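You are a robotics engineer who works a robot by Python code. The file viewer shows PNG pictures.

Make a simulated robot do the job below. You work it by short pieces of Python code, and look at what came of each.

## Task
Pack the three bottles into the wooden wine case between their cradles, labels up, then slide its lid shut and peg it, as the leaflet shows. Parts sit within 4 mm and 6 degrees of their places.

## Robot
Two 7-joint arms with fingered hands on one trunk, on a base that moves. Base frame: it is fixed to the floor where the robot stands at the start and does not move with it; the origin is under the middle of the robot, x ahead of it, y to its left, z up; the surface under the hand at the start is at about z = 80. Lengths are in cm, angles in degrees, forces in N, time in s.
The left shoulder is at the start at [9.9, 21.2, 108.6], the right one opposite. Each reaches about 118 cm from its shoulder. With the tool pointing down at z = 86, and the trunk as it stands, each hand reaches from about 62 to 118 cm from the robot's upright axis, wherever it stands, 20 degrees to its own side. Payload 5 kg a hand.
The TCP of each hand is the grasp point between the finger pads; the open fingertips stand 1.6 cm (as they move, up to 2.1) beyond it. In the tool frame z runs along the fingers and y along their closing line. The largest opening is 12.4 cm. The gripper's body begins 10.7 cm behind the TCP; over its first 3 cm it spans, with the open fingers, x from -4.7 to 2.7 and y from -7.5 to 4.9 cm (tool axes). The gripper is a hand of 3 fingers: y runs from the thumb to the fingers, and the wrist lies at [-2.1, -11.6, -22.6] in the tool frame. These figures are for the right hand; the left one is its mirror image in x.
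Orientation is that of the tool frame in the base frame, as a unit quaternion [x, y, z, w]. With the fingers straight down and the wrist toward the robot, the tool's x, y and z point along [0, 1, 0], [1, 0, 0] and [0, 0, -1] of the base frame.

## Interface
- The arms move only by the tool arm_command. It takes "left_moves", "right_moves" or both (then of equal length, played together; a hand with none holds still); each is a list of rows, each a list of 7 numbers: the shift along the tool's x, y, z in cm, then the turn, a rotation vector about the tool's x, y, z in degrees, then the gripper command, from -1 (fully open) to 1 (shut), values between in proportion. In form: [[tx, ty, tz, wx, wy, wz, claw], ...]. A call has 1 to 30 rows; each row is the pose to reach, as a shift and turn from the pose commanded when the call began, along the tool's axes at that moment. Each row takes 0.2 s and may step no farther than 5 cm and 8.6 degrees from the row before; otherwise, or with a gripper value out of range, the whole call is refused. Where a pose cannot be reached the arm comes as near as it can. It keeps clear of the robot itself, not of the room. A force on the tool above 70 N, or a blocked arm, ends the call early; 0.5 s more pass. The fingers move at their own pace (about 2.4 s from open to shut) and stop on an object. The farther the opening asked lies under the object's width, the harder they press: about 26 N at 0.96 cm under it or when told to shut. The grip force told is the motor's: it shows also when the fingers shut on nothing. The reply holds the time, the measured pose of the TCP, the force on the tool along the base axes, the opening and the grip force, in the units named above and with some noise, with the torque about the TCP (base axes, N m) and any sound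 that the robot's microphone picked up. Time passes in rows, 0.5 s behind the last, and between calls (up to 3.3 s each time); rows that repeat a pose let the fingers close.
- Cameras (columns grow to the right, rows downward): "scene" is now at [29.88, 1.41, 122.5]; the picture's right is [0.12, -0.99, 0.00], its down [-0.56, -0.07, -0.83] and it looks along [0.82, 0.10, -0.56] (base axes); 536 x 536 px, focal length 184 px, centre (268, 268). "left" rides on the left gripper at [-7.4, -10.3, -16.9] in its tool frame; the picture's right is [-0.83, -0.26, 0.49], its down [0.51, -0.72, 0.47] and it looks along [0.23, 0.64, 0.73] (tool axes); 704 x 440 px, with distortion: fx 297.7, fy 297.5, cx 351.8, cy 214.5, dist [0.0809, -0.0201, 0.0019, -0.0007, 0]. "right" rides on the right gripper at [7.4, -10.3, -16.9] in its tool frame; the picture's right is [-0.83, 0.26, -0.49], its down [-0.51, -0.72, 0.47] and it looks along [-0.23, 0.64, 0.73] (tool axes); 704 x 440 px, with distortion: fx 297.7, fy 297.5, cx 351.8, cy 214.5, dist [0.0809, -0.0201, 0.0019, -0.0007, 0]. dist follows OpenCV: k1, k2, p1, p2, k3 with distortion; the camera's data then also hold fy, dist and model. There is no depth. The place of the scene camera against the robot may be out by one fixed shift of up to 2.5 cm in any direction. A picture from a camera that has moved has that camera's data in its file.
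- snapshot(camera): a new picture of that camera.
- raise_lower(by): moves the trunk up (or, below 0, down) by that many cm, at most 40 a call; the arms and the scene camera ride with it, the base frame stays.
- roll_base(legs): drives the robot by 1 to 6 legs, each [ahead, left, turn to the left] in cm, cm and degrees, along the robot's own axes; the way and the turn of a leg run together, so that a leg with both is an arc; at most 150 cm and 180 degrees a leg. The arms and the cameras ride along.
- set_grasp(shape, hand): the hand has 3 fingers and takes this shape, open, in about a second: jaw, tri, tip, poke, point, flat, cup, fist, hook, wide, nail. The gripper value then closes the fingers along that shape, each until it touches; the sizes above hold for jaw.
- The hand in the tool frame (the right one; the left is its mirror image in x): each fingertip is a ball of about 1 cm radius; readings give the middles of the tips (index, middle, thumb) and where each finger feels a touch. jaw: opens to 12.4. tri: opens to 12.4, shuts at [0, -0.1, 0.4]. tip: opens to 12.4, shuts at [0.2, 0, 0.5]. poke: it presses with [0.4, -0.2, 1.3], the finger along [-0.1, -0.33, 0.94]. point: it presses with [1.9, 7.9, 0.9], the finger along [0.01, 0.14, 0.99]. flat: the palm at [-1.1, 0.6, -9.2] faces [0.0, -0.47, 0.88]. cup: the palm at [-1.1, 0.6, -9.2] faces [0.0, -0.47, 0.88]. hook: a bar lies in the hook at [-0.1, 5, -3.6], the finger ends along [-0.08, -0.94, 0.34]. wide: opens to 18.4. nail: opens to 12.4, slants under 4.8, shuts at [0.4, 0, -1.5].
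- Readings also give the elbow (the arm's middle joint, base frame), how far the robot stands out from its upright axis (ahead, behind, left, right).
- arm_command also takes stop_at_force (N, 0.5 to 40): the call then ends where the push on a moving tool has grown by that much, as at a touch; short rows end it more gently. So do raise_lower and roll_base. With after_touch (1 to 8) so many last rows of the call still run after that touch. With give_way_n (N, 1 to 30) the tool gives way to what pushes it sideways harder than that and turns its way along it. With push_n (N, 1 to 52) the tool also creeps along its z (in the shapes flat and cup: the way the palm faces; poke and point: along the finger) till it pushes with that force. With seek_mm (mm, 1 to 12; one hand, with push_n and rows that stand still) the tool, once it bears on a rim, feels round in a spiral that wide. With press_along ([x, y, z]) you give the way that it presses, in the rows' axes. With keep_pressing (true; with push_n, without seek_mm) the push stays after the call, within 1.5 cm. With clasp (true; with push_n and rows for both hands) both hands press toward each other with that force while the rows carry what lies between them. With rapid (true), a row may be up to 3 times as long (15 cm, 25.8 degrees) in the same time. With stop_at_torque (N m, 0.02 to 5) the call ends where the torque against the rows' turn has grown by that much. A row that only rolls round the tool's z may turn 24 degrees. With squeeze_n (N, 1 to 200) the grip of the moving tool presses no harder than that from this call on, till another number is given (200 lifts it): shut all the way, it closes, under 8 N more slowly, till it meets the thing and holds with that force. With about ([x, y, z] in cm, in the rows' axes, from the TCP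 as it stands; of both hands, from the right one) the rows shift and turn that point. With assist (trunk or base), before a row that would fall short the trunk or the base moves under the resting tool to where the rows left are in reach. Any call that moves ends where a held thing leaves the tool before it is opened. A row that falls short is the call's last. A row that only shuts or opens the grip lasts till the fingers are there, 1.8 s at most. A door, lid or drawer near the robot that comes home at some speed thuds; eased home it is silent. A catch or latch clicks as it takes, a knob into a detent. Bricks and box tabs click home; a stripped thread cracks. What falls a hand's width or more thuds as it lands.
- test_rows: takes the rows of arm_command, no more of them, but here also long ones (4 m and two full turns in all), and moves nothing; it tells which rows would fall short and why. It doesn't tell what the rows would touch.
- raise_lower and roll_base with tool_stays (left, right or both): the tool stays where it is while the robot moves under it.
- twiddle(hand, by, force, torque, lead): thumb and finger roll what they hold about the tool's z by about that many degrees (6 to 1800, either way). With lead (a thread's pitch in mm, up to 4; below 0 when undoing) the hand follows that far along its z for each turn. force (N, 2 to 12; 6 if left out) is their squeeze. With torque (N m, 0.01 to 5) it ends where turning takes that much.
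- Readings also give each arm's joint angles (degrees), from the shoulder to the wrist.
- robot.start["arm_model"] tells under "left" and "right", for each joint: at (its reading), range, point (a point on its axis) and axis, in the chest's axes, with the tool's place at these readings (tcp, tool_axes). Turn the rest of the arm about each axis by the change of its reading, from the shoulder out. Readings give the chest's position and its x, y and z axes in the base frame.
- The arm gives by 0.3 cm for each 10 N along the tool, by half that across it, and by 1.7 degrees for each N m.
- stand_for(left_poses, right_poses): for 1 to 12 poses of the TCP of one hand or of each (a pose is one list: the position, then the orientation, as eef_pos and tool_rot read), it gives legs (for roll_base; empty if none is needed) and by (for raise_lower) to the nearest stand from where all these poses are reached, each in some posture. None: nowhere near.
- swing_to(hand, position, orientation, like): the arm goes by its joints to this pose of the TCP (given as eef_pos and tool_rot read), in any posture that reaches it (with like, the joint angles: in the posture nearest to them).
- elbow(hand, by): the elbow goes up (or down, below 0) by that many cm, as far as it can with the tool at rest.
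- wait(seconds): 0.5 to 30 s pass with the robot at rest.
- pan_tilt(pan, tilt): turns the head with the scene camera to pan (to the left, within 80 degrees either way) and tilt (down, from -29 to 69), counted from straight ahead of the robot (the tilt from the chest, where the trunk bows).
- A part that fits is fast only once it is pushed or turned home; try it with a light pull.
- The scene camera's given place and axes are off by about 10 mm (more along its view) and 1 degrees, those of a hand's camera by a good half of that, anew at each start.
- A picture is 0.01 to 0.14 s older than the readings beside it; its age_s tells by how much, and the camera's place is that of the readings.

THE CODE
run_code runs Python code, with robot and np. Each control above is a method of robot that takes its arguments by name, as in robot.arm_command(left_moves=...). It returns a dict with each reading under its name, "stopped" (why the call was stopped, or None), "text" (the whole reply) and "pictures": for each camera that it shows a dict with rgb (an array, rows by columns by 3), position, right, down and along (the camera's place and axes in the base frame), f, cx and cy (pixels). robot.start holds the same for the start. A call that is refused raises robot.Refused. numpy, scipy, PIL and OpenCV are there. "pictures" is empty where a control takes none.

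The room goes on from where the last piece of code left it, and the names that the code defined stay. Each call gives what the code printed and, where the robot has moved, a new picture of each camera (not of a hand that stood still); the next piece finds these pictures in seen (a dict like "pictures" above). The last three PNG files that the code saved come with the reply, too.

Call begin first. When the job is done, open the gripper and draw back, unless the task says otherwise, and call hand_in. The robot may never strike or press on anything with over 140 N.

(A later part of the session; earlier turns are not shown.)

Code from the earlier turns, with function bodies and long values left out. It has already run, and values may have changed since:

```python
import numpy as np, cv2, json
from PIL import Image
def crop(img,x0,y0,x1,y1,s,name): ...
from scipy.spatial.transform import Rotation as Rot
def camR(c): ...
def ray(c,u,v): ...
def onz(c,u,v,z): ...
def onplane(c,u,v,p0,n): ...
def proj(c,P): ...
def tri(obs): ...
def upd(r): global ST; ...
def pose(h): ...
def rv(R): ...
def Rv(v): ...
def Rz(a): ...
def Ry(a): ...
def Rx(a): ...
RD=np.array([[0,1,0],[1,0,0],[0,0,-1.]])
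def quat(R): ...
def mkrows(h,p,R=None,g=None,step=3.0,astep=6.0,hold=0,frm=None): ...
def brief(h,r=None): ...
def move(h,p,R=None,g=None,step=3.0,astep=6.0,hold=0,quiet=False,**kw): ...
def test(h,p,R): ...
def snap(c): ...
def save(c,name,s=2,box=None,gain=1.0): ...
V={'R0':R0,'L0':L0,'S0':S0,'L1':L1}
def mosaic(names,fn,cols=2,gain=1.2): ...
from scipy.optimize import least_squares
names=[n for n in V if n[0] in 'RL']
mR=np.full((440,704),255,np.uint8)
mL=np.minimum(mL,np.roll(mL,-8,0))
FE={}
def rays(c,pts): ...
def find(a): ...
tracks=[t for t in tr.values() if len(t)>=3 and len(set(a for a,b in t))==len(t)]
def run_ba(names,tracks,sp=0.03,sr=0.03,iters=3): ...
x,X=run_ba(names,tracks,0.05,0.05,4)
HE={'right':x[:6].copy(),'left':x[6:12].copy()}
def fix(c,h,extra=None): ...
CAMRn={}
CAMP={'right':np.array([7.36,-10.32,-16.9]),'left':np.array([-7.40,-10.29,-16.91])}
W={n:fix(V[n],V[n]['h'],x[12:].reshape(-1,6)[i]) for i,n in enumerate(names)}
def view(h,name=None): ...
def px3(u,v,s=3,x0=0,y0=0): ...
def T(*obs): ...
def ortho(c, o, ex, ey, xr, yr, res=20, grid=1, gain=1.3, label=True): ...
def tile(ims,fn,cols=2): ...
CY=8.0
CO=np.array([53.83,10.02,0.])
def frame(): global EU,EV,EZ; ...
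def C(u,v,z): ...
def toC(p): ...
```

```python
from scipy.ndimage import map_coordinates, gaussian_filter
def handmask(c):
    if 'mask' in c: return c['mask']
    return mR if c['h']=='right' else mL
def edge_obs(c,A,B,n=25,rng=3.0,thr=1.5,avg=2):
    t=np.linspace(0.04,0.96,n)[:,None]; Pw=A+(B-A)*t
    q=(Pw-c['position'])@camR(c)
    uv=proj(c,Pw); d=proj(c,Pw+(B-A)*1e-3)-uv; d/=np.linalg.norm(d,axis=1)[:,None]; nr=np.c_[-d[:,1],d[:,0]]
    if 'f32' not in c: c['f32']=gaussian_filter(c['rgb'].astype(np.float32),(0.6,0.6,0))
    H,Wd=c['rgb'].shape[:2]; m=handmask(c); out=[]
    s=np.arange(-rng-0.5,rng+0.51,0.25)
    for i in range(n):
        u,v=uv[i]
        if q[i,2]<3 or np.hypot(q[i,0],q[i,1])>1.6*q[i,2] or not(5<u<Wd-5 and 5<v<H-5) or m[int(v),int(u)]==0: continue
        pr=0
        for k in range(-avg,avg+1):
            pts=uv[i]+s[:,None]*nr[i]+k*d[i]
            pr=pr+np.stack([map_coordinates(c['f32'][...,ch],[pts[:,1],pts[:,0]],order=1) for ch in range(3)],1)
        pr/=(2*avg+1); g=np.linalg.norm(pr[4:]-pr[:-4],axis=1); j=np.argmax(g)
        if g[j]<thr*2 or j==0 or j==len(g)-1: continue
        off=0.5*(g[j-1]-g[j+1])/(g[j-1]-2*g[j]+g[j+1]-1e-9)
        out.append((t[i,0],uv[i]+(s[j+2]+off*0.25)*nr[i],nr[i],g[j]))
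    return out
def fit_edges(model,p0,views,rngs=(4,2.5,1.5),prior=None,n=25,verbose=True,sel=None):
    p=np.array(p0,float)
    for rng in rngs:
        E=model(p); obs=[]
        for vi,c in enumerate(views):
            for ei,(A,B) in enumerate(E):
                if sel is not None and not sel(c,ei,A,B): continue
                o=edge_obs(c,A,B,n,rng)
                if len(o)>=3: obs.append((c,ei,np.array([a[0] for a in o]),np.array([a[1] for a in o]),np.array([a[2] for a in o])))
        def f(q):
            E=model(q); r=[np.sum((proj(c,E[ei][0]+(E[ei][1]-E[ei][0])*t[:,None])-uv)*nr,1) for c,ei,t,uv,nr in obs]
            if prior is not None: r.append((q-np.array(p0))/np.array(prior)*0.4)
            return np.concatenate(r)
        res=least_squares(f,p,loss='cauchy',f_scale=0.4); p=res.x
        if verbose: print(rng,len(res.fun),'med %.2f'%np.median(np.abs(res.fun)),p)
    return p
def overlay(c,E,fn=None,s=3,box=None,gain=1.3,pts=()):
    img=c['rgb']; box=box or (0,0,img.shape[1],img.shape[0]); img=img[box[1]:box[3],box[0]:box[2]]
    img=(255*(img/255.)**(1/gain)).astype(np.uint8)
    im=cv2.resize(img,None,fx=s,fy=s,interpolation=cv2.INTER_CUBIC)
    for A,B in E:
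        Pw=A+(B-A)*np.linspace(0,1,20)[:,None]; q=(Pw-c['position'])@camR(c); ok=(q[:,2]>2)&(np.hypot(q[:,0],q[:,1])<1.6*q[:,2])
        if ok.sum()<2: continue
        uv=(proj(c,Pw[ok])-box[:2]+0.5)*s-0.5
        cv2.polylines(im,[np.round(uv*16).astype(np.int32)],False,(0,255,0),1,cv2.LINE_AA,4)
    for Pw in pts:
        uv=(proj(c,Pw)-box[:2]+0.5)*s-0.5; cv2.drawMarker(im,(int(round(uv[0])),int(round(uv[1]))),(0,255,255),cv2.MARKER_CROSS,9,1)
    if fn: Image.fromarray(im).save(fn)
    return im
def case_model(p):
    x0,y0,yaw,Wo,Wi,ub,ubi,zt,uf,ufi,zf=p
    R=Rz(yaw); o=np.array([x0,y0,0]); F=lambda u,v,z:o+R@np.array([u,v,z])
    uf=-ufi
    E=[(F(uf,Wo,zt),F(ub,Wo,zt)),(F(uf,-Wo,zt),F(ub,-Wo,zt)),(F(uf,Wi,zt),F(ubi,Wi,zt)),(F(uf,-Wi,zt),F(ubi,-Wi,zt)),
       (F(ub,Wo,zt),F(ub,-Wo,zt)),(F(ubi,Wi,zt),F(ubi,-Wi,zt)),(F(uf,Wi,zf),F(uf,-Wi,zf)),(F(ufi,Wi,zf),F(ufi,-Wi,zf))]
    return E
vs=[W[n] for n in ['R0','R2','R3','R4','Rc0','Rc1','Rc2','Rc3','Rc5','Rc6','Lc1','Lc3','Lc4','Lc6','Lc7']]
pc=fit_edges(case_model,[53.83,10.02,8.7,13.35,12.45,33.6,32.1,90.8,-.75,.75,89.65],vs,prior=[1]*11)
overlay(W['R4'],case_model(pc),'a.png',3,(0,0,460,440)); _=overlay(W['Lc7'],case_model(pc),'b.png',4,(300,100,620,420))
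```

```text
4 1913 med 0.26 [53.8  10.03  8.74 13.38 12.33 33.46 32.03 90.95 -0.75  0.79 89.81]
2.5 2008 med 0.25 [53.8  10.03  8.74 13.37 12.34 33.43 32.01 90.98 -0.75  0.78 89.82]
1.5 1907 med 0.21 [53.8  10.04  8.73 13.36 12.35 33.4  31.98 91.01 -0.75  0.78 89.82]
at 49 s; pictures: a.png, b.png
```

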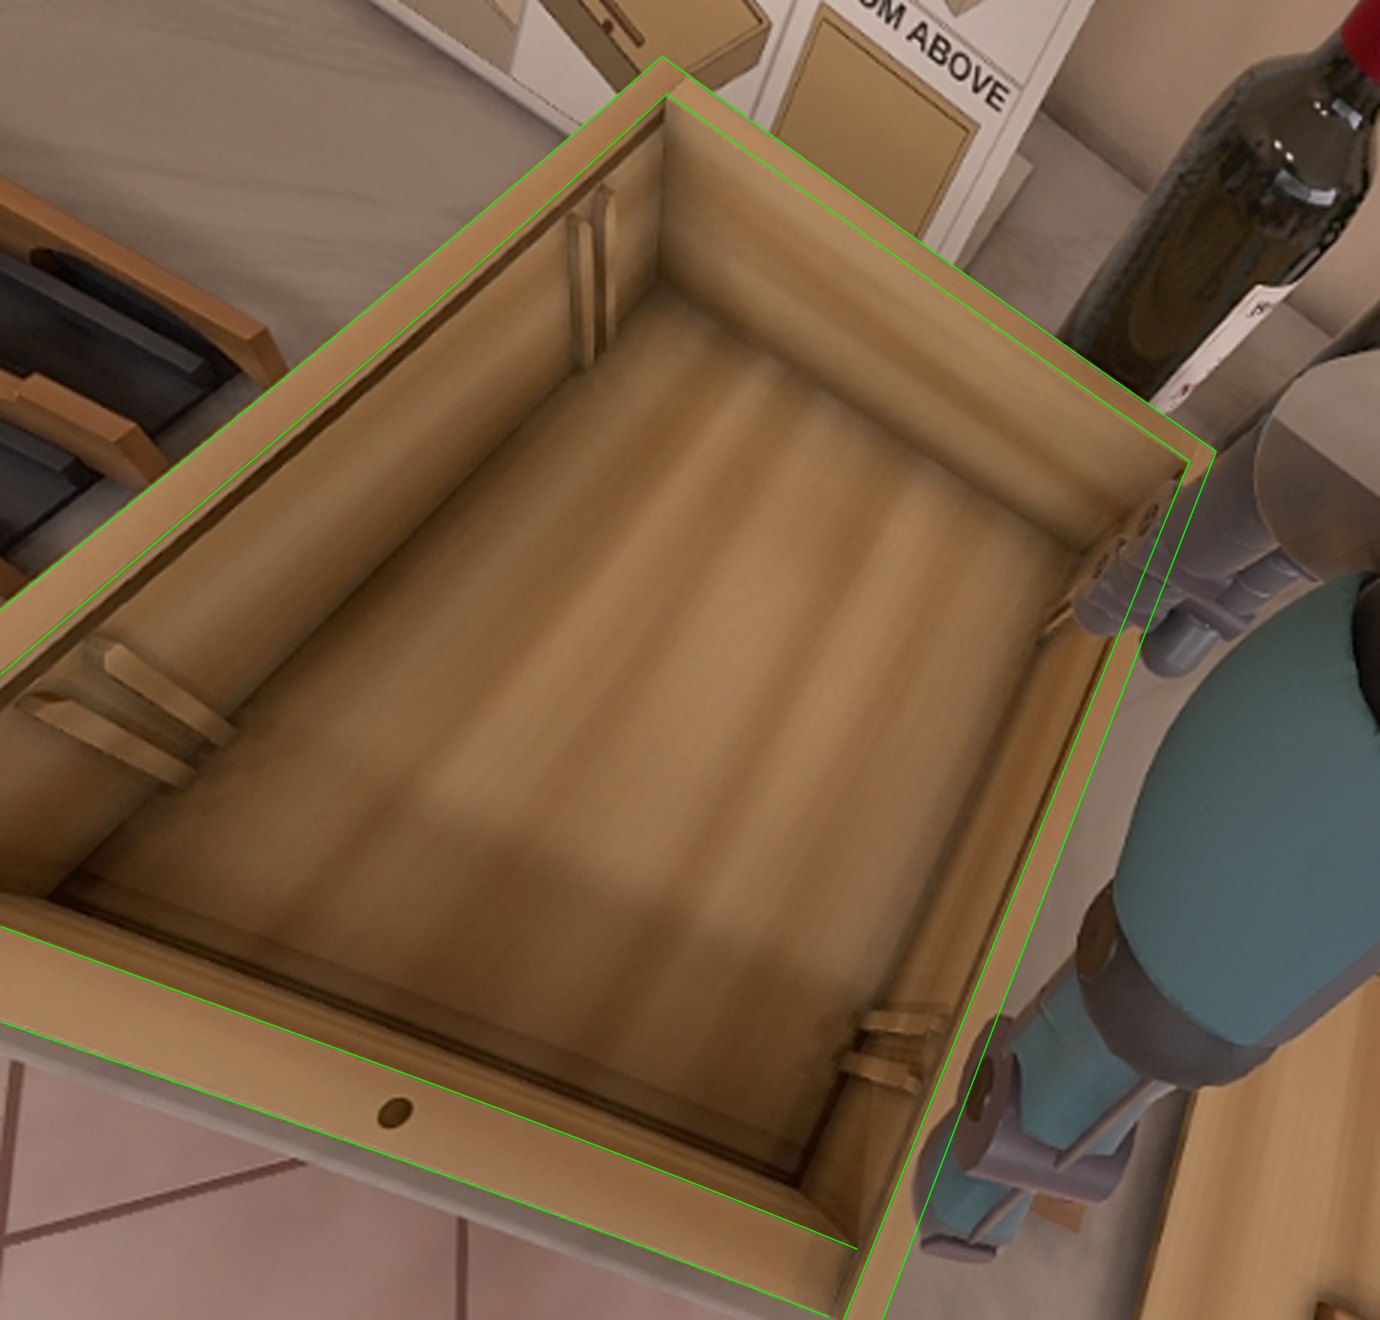

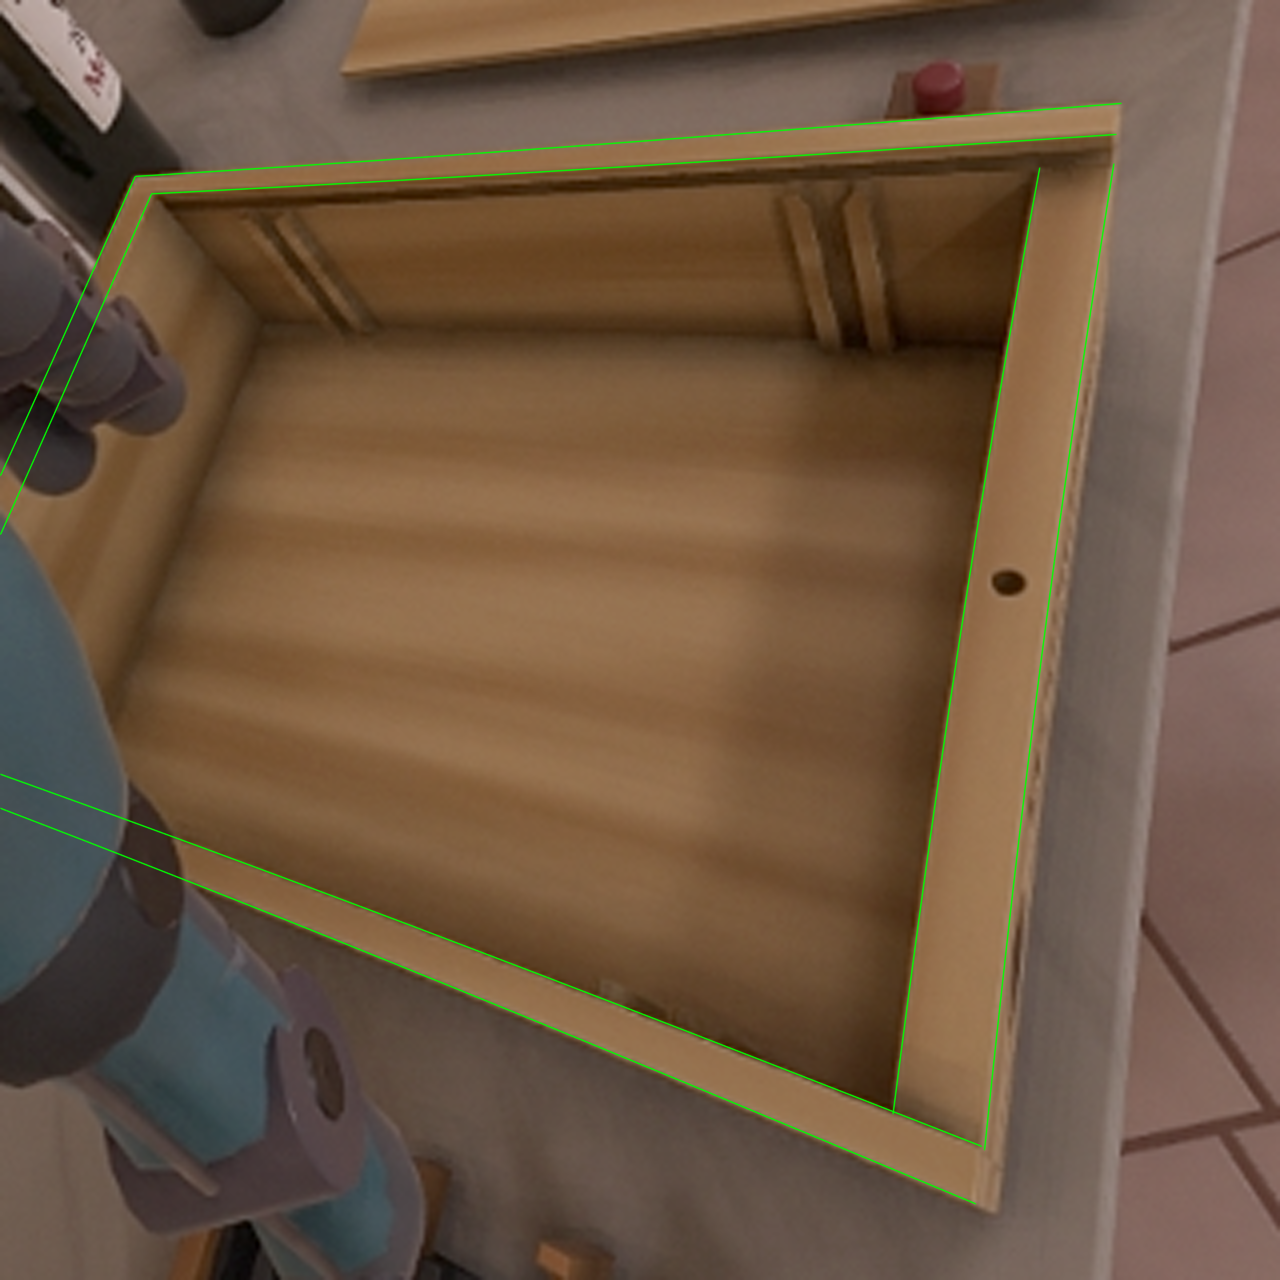

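```python
CY=pc[2]; CO=np.array([pc[0],pc[1],0]); frame()
ims=[ortho(W[n],C(0,11.85,0),EU,EZ,(-1.5,34),(79.5,92),38) for n in ['R3','R4','Rc6','Rc0']]
tile(ims,'a.png',1)
ims=[ortho(W[n],C(0,-11.85,0),EU,EZ,(-1.5,34),(79.5,92),38) for n in ['Lc7','Lc1','Lc3','Lc6']]
tile(ims,'b.png',1)
```

```text
at 49 s; pictures: a.png, b.png
```

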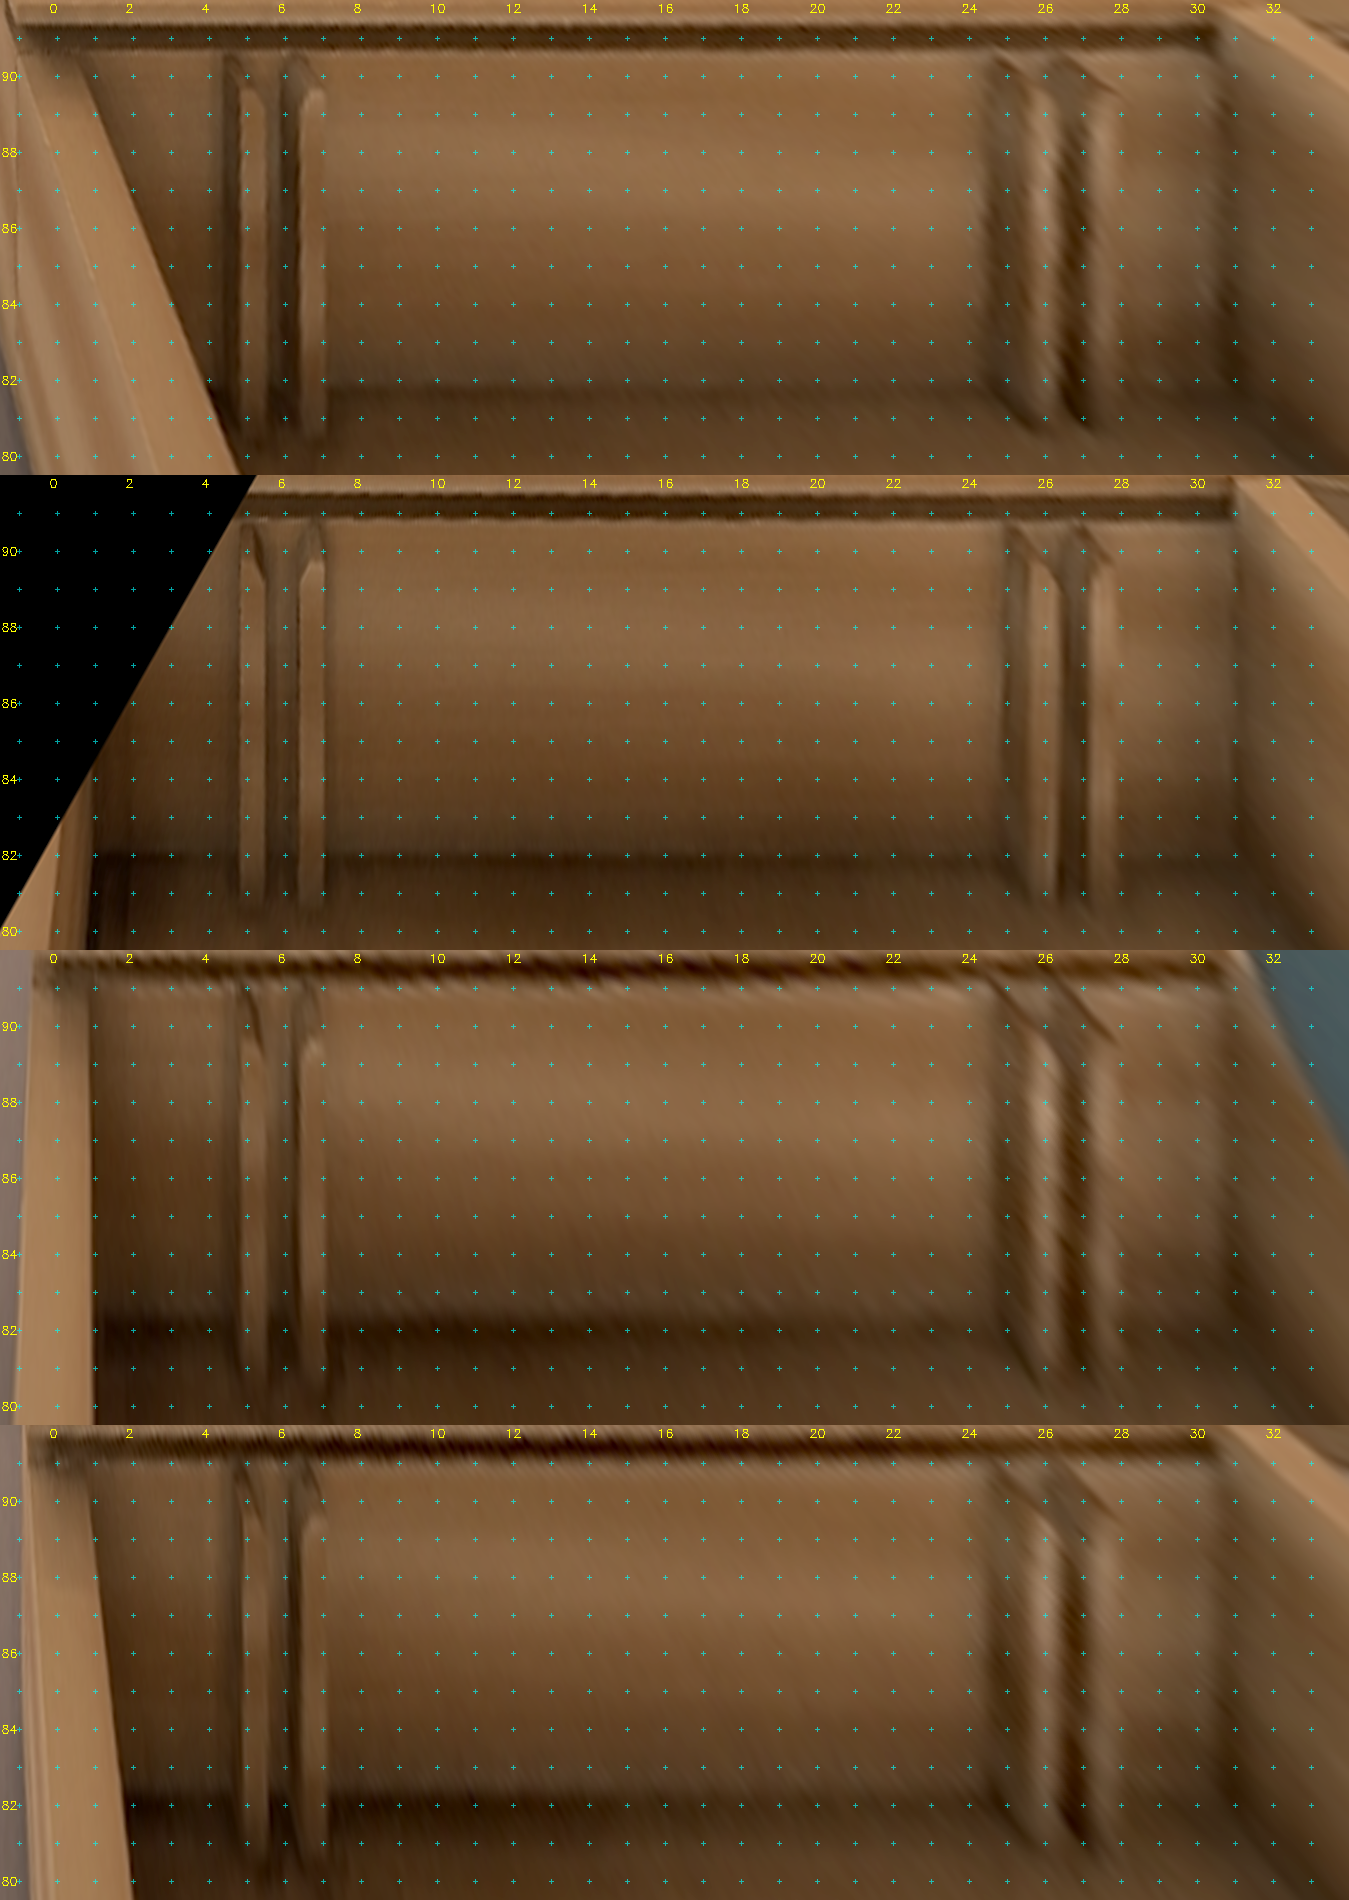

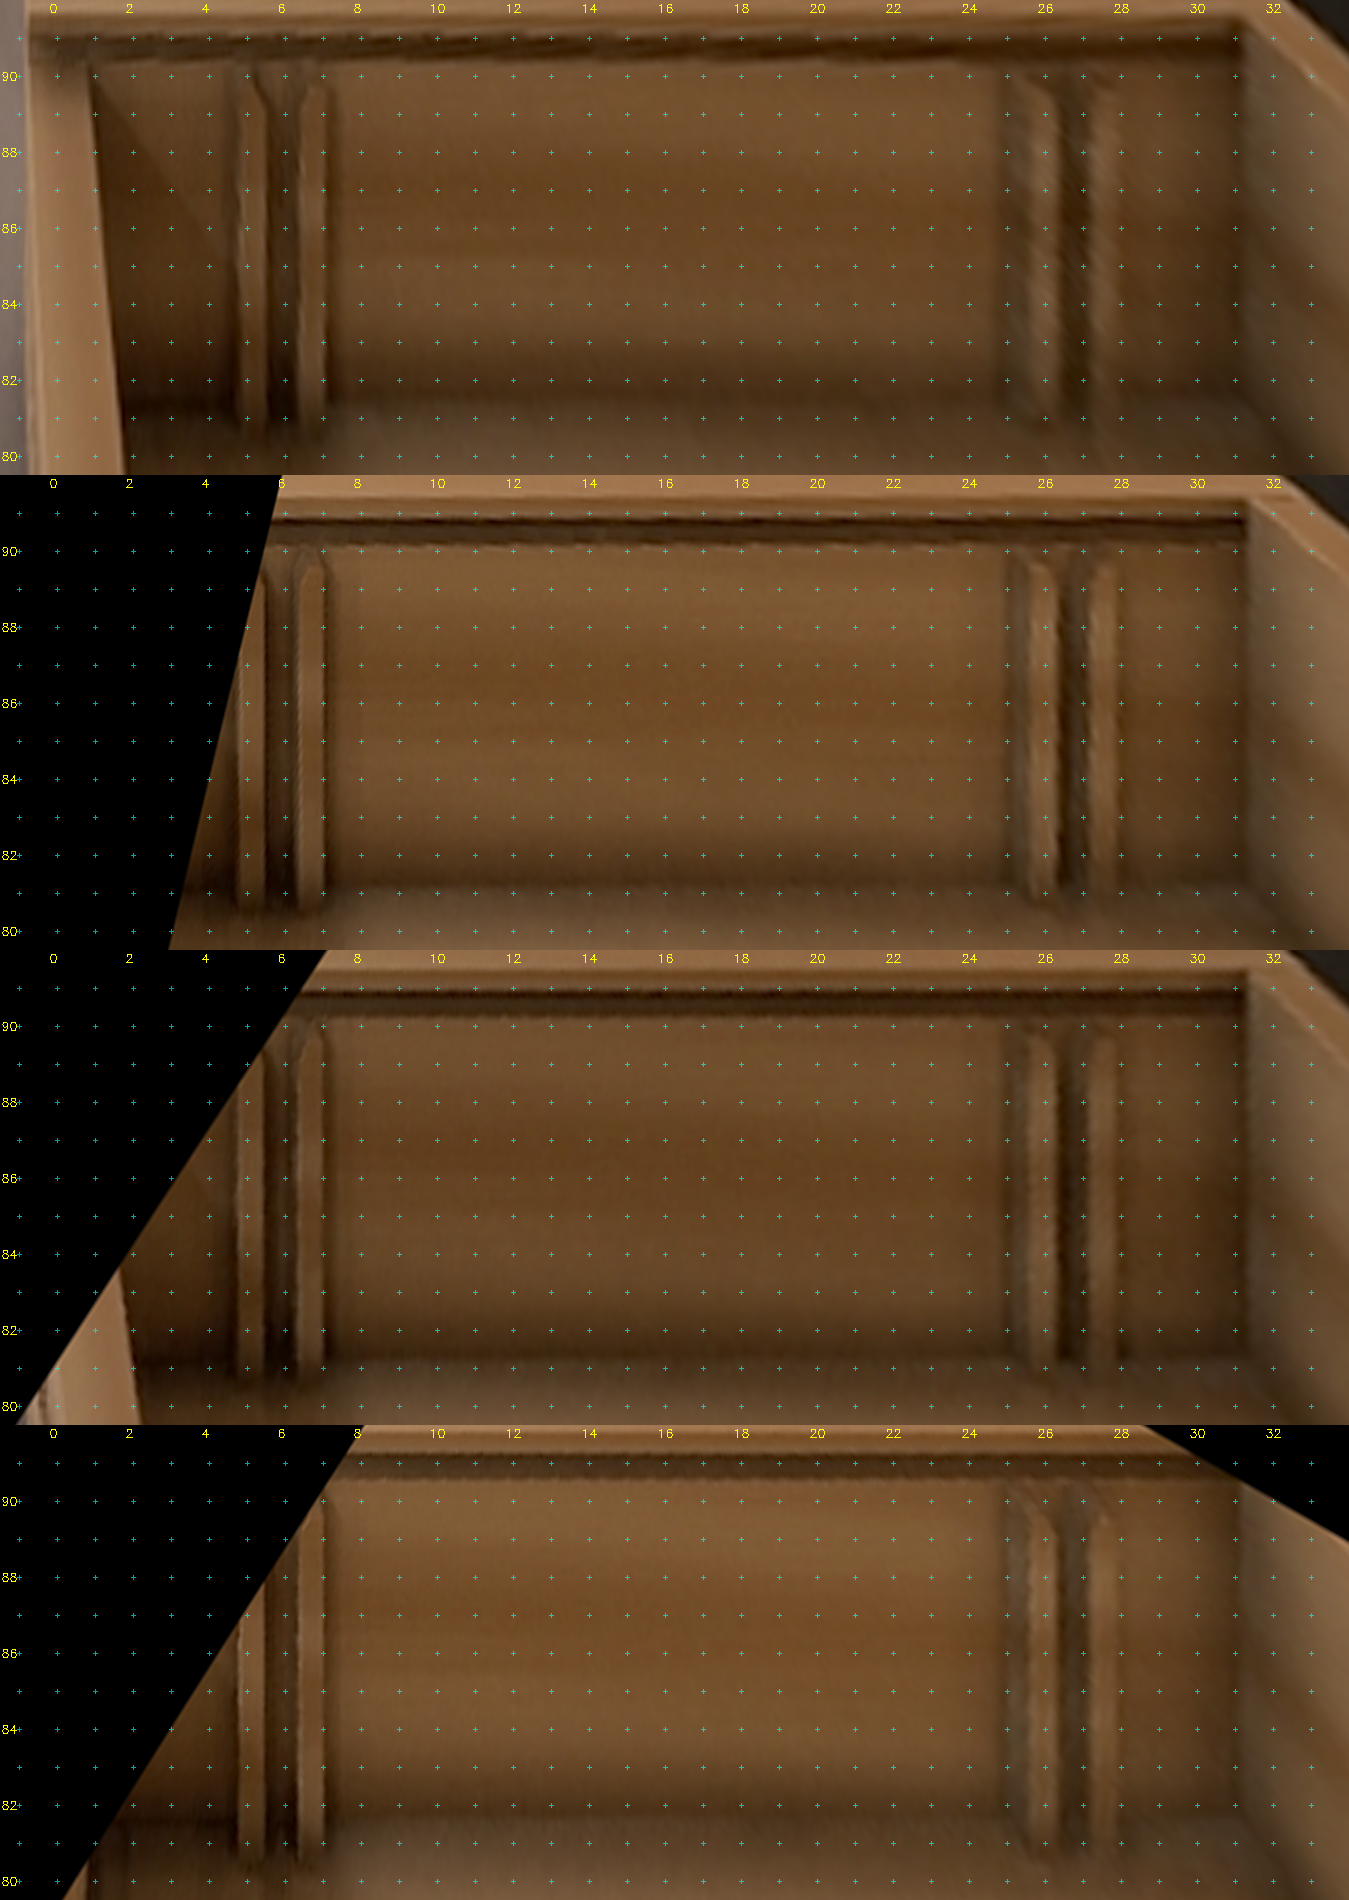

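```python
RC=Rz(CY)@RD
r=move('left',[54,50,98],Rz(CY-10)@RD,hold=3); view('left','Ld0')
r=move('left',[48,52,95],Rz(CY+5)@Ry(-15)@RD,hold=3); view('left','Ld1')
r=move('left',[60,54,98],Rz(CY-25)@Ry(5)@RD,hold=3); view('left','Ld2')
for n,f in zip(['Ld0','Ld1','Ld2'],'abc'): save(W[n],f+'.png',3.5,(330,40,704,440),1.4)
```

```text
left t 51.5 p [53.89 49.83 97.84] F [0.7, -0.4, -0.4] T [-0.07, -0.04, 0.02] open 12.39 gf 0.0 stop: None
   err [-0.11 -0.17 -0.16] [-0.16 -0.16 -0.03]
left t 53.1 p [48.02 52.07 95.17] F [0.2, 0.0, -0.2] T [0.01, -0.03, 0.01] open 12.39 gf 0.1 stop: None
   err [0.02 0.07 0.17] [0.12 0.28 0.06]
left t 55.1 p [60.12 53.97 97.96] F [0.1, 0.4, 0.9] T [0.0, 0.03, 0.02] open 12.4 gf 0.0 stop: None
   err [ 0.12 -0.03 -0.04] [-0.25 -0.22  0.09]
at 55 s; pictures: scene, left, a.png, b.png, c.png
```

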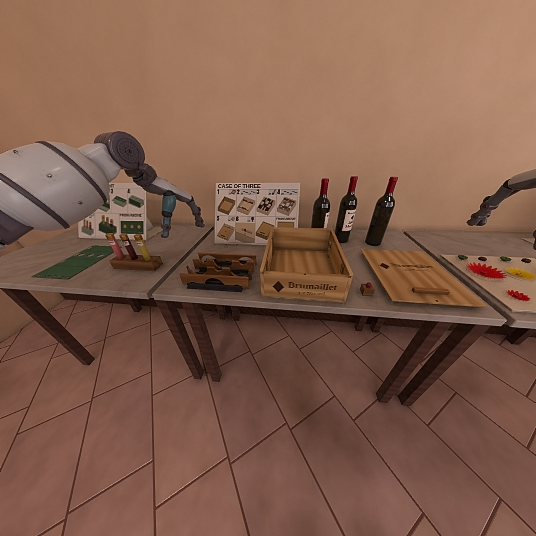

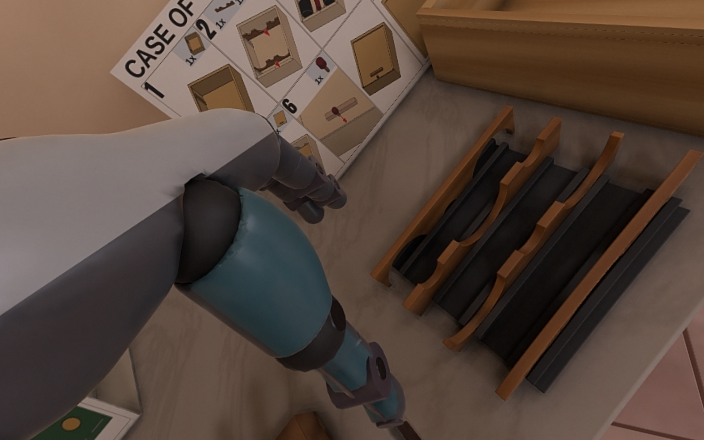

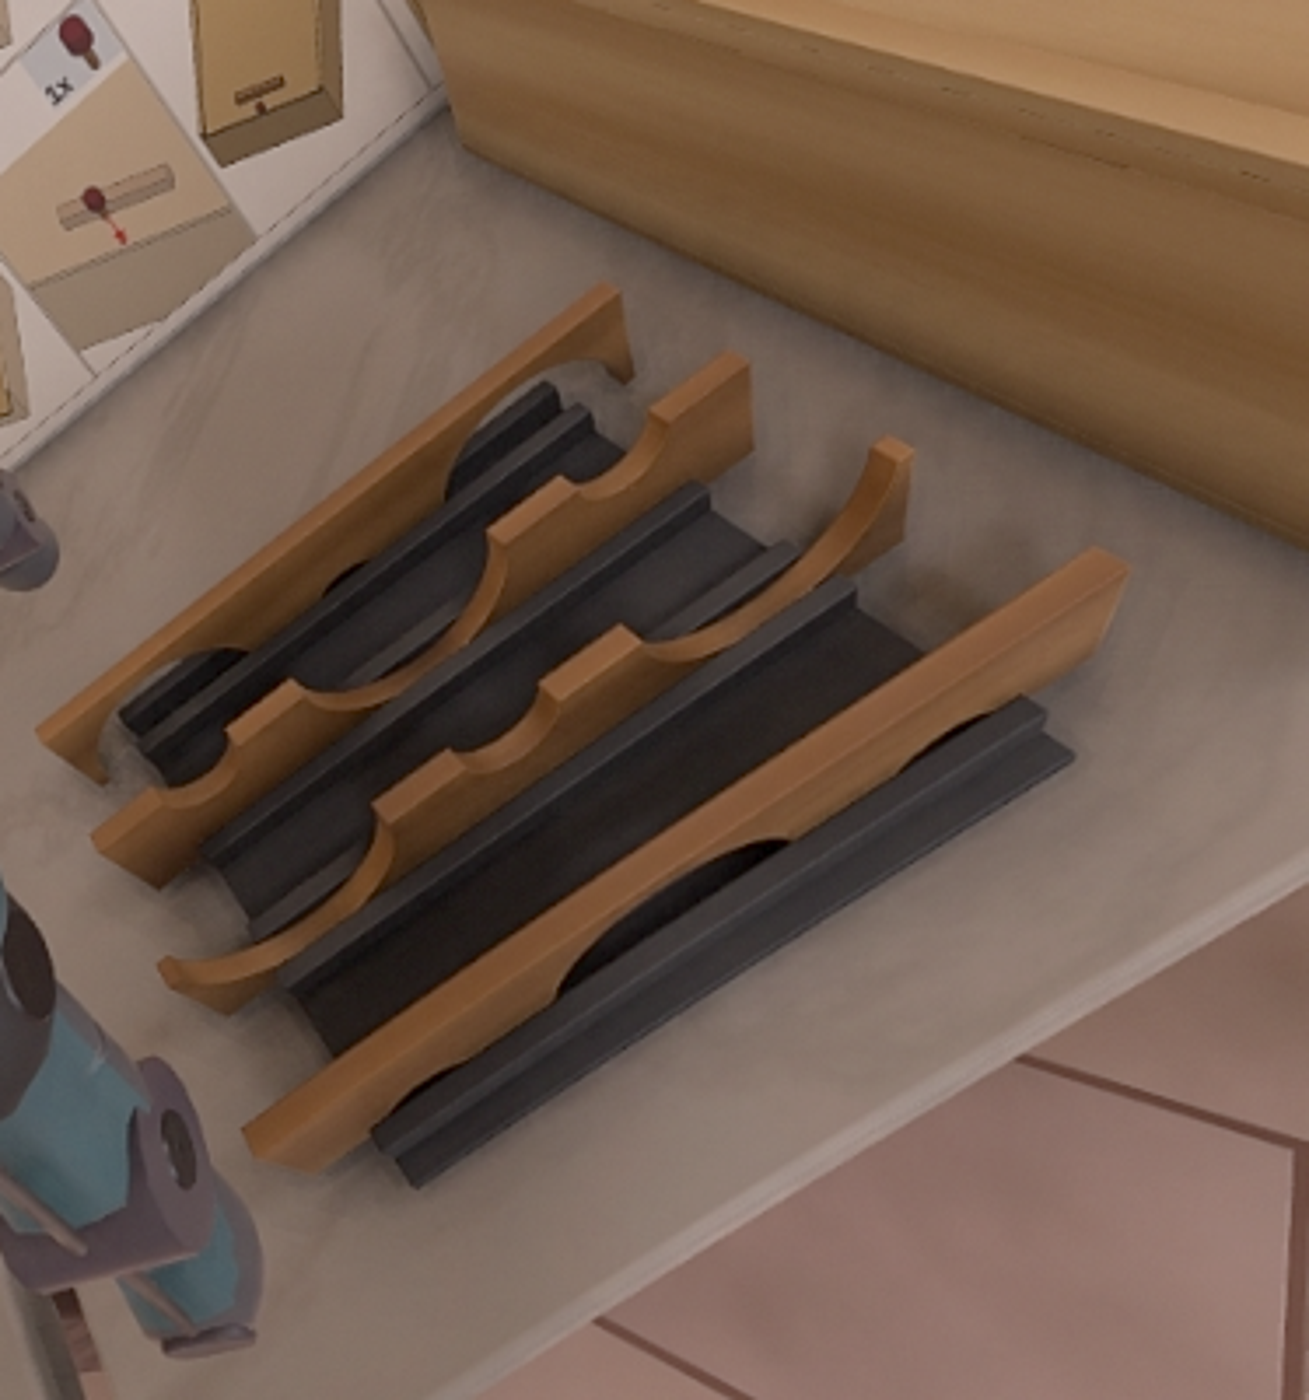

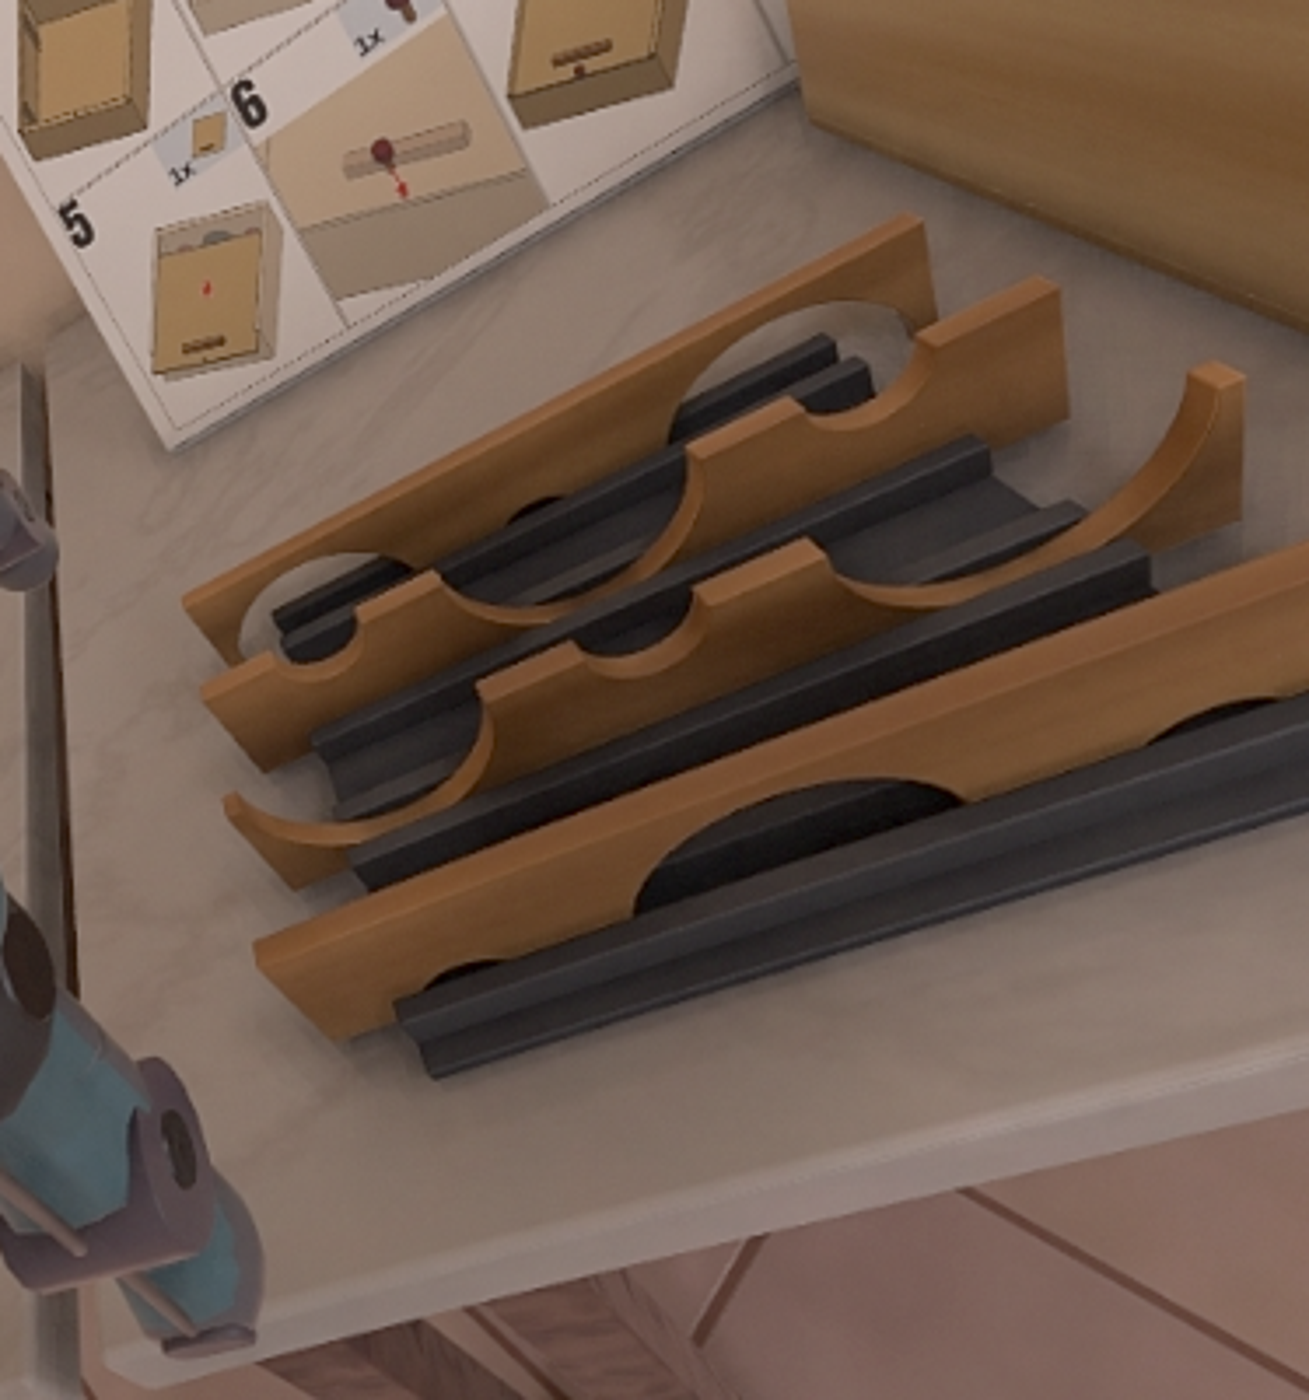

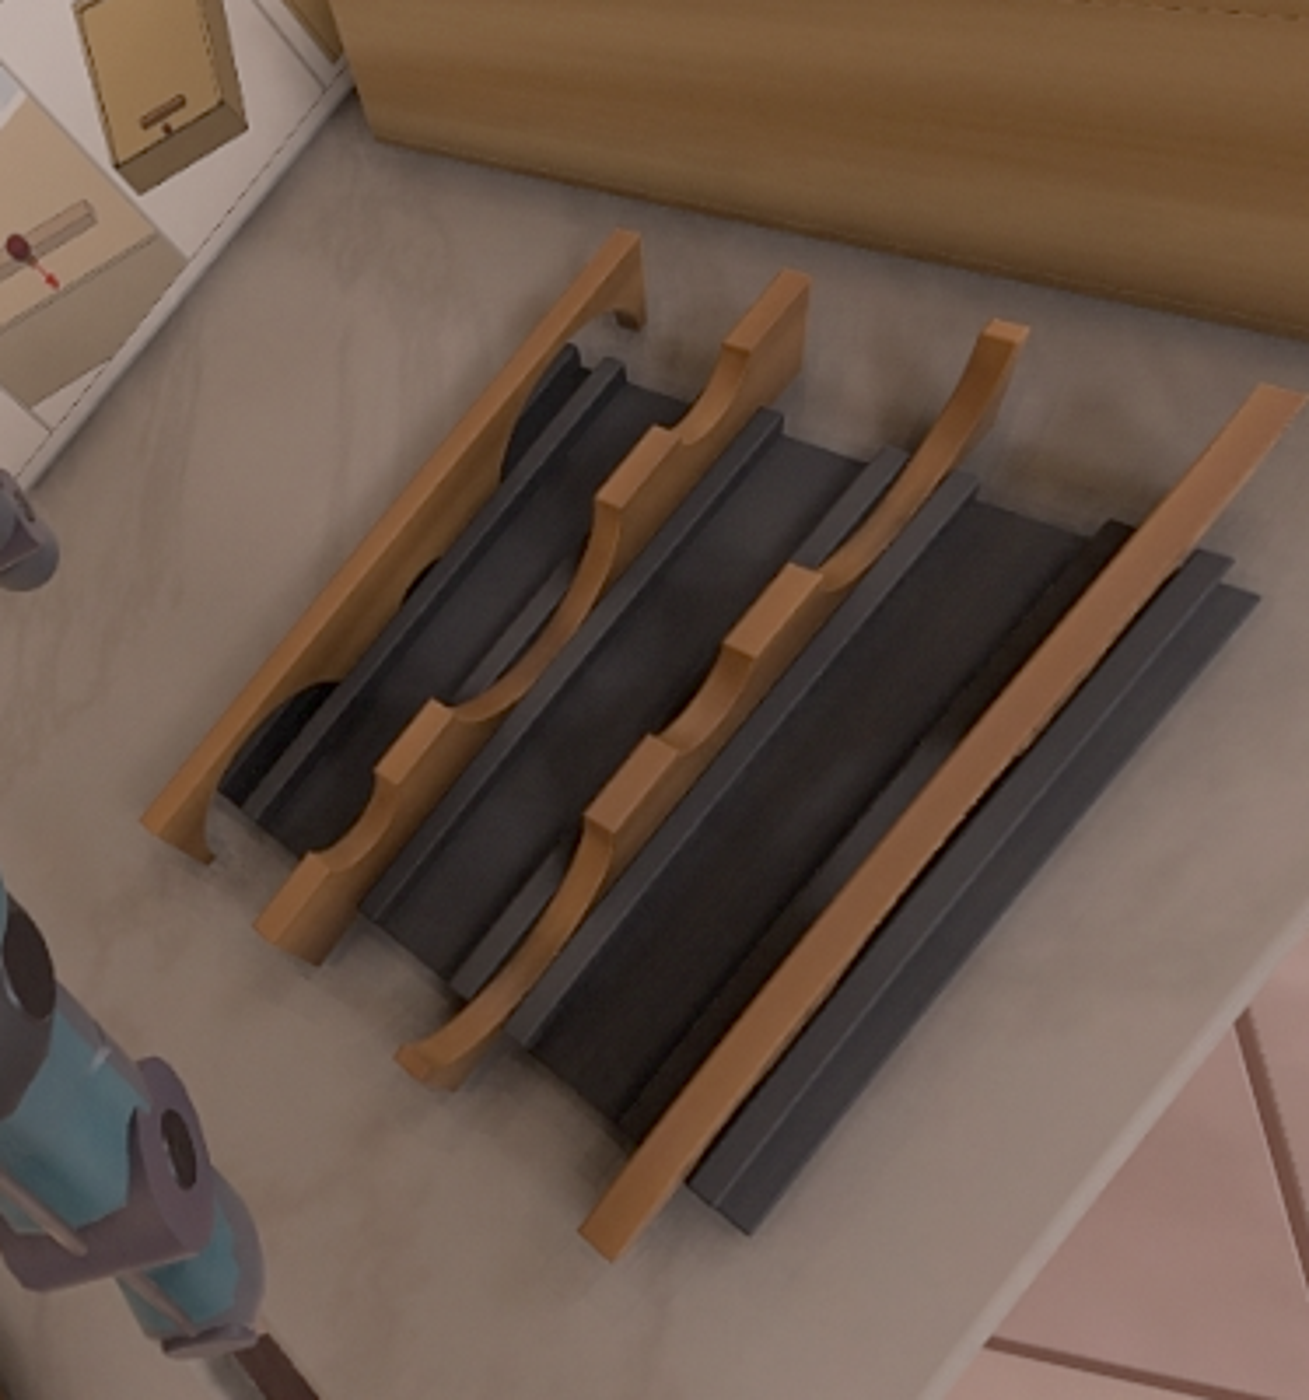

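```python
q=lambda u,v:px3(u,v,3.5,330,40)
pts={'K1R':(('Ld0',*q(1131,568)),('Ld2',*q(1306,394))),'K1L':(('Ld0',*q(254,1157)),('Ld1',*q(256,962)),('Ld2',*q(611,1262))),
'K2R':(('Ld0',*q(914,452)),('Ld1',*q(1246,378)),('Ld2',*q(1029,328))),'K2L':(('Ld0',*q(165,982)),('Ld1',*q(227,812)),('Ld2',*q(418,1079))),
'K3R':(('Ld0',*q(750,364)),('Ld1',*q(1060,288)),('Ld2',*q(810,277))),'K3L':(('Ld0',*q(98,853)),('Ld1',*q(206,702)),('Ld2',*q(270,940))),
'K4R':(('Ld0',*q(620,291)),('Ld1',*q(922,220)),('Ld2',*q(641,233))),'K4L':(('Ld0',*q(43,745)),('Ld1',*q(187,610)),('Ld2',*q(152,832))),
'K3Rb':(('Ld0',*q(753,452)),('Ld1',*q(1069,415))),'K3Lb':(('Ld0',*q(160,889)),('Ld1',*q(266,772)),('Ld2',*q(317,966))),'K1Lb':(('Ld0',*q(315,1172)),('Ld1',*q(337,1043)))}
KP={}
for k,o in pts.items():
    X,e=T(*o); KP[k]=X; print(k,X,toC(X),e)
for k in '1234':
    d=KP['K'+k+'L']-KP['K'+k+'R']; print(k,np.linalg.norm(d),np.degrees(np.arctan2(-d[0],d[1])))
```

```text
K1R [53.45 28.61 85.29] [ 2.47 18.41 85.29] [[-0.1, 0.4], [-0.0, -0.4]]
K1L [49.95 52.57 85.44] [ 2.65 42.62 85.44] [[0.0, 1.0], [-0.4, 0.1], [-0.3, -1.6]]
K2R [58.37 29.28 85.13] [ 7.44 18.32 85.13] [[0.2, 0.9], [0.5, -0.8], [-0.6, -0.2]]
K2L [54.93 53.29 85.31] [ 7.68 42.58 85.31] [[0.5, 1.4], [-0.5, -0.2], [-0.6, -1.5]]
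K3R [63.34 29.98 85.05] [12.46 18.26 85.05] [[-0.2, 0.7], [0.4, -0.4], [-0.2, -0.3]]
K3L [59.98 54.12 84.85] [12.8  42.63 84.85] [[0.6, 0.4], [-0.4, -0.2], [-0.4, -0.4]]
K4R [68.19 30.73 85.2 ] [17.36 18.27 85.2 ] [[-0.0, 0.8], [0.5, -0.7], [-0.4, -0.2]]
K4L [65.07 54.9  84.67] [17.94 42.63 84.67] [[0.3, 0.2], [-0.2, -0.0], [-0.1, -0.3]]
K3Rb [63.47 29.95 80.59] [12.57 18.21 80.59] [[-0.1, 0.1], [0.1, -0.1]]
K3Lb [59.9  54.04 80.59] [12.7  42.57 80.59] [[0.0, 0.8], [-0.3, 0.1], [-0.0, -1.2]]
K1Lb [50.22 52.74 80.07] [ 2.94 42.75 80.07] [[-0.0, 0.0], [0.0, -0.0]]
1 24.214462308849157 8.3119644184186
2 24.25495914097696 8.161375768653997
3 24.378512419755467 7.926045057896431
4 24.38158129782629 7.351318591361937
at 55 s; pictures: none, as the robot has not moved
```

```python
def cr_local(kind,L,t,H,pitch=7.75,rb=3.75,rs=1.55):
    # local: x along length, y across thickness (front face y=-t/2), z down from top edge =0
    h=L/2
    if kind=='U': segs=[(-h,h)]
    elif kind=='LSL': segs=[(-pitch+rb,-rs),(rs,pitch-rb)]
    else: segs=[(-h,-pitch-rs),(-pitch+rs,-rb),(rb,pitch-rs),(pitch+rs,h)]
    E=[]
    for a,b in segs:
        for y in(-t/2,t/2): E.append(((y,a,0),(y,b,0)))
    for a in(-h,h): E.append(((-t/2,a,0),(t/2,a,0)))
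    return E
def rigid(E,p,R): return [(p+R@np.array(a),p+R@np.array(b)) for a,b in E]
KIND={'1':'U','2':'LSL','3':'SLS','4':'U'}
KF={}
vs=[W[n] for n in ['Ld0','Ld1','Ld2','Lc0','Rc6','Rc0','Rc2','L2']]
for k in '1234':
    m=(KP['K'+k+'L']+KP['K'+k+'R'])/2+0.35*EU
    mod=lambda p:rigid(cr_local(KIND[k],p[4],p[5],4.5),p[:3],Rz(p[3]))
    KF[k]=fit_edges(mod,[*m,8,24.35,0.72],vs,rngs=(2.5,1.5,1.5),prior=[1,1,1,2,1,.3],n=12)
    print(k,toC(KF[k][:3]))
E=sum([rigid(cr_local(KIND[k],KF[k][4],KF[k][5],4.5),KF[k][:3],Rz(KF[k][3])) for k in '1234'],[])
overlay(W['Ld2'],E,'a.png',3.5,(330,40,704,440),1.4)
tile([ortho(W['Ld1' if k!='1' else 'Ld0'],KF[k][:3]*[1,1,0]-Rz(KF[k][3])[:,0]*KF[k][5]/2,-Rz(KF[k][3])[:,1],EZ,(-13,13),(79.5,86.5),50) for k in '1234'],'b.png',1)
```

```text
2.5 258 med 0.35 [52.18 40.65 85.06  8.29 24.49  0.84]
1.5 276 med 0.30 [52.21 40.65 85.05  8.46 24.5   0.88]
1.5 282 med 0.29 [52.22 40.65 85.05  8.45 24.51  0.89]
1 [ 3.08 30.5  85.05]
2.5 514 med 0.21 [57.27 41.35 84.86  8.21 24.66  0.83]
1.5 482 med 0.17 [57.28 41.34 84.83  8.27 24.69  0.84]
1.5 474 med 0.17 [57.28 41.34 84.83  8.27 24.69  0.84]
2 [ 8.19 30.4  84.83]
2.5 929 med 0.21 [62.21 42.17 84.89  8.25 24.47  0.81]
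1.5 819 med 0.18 [62.22 42.17 84.88  8.25 24.48  0.81]
1.5 814 med 0.18 [62.22 42.17 84.88  8.25 24.48  0.81]
3 [13.2  30.48 84.88]
2.5 376 med 0.20 [67.12 42.85 84.98  8.26 24.48  0.85]
1.5 363 med 0.17 [67.12 42.85 84.99  8.26 24.46  0.86]
1.5 363 med 0.17 [67.12 42.85 84.98  8.26 24.46  0.86]
4 [18.14 30.41 84.98]
at 55 s; pictures: a.png, b.png
```

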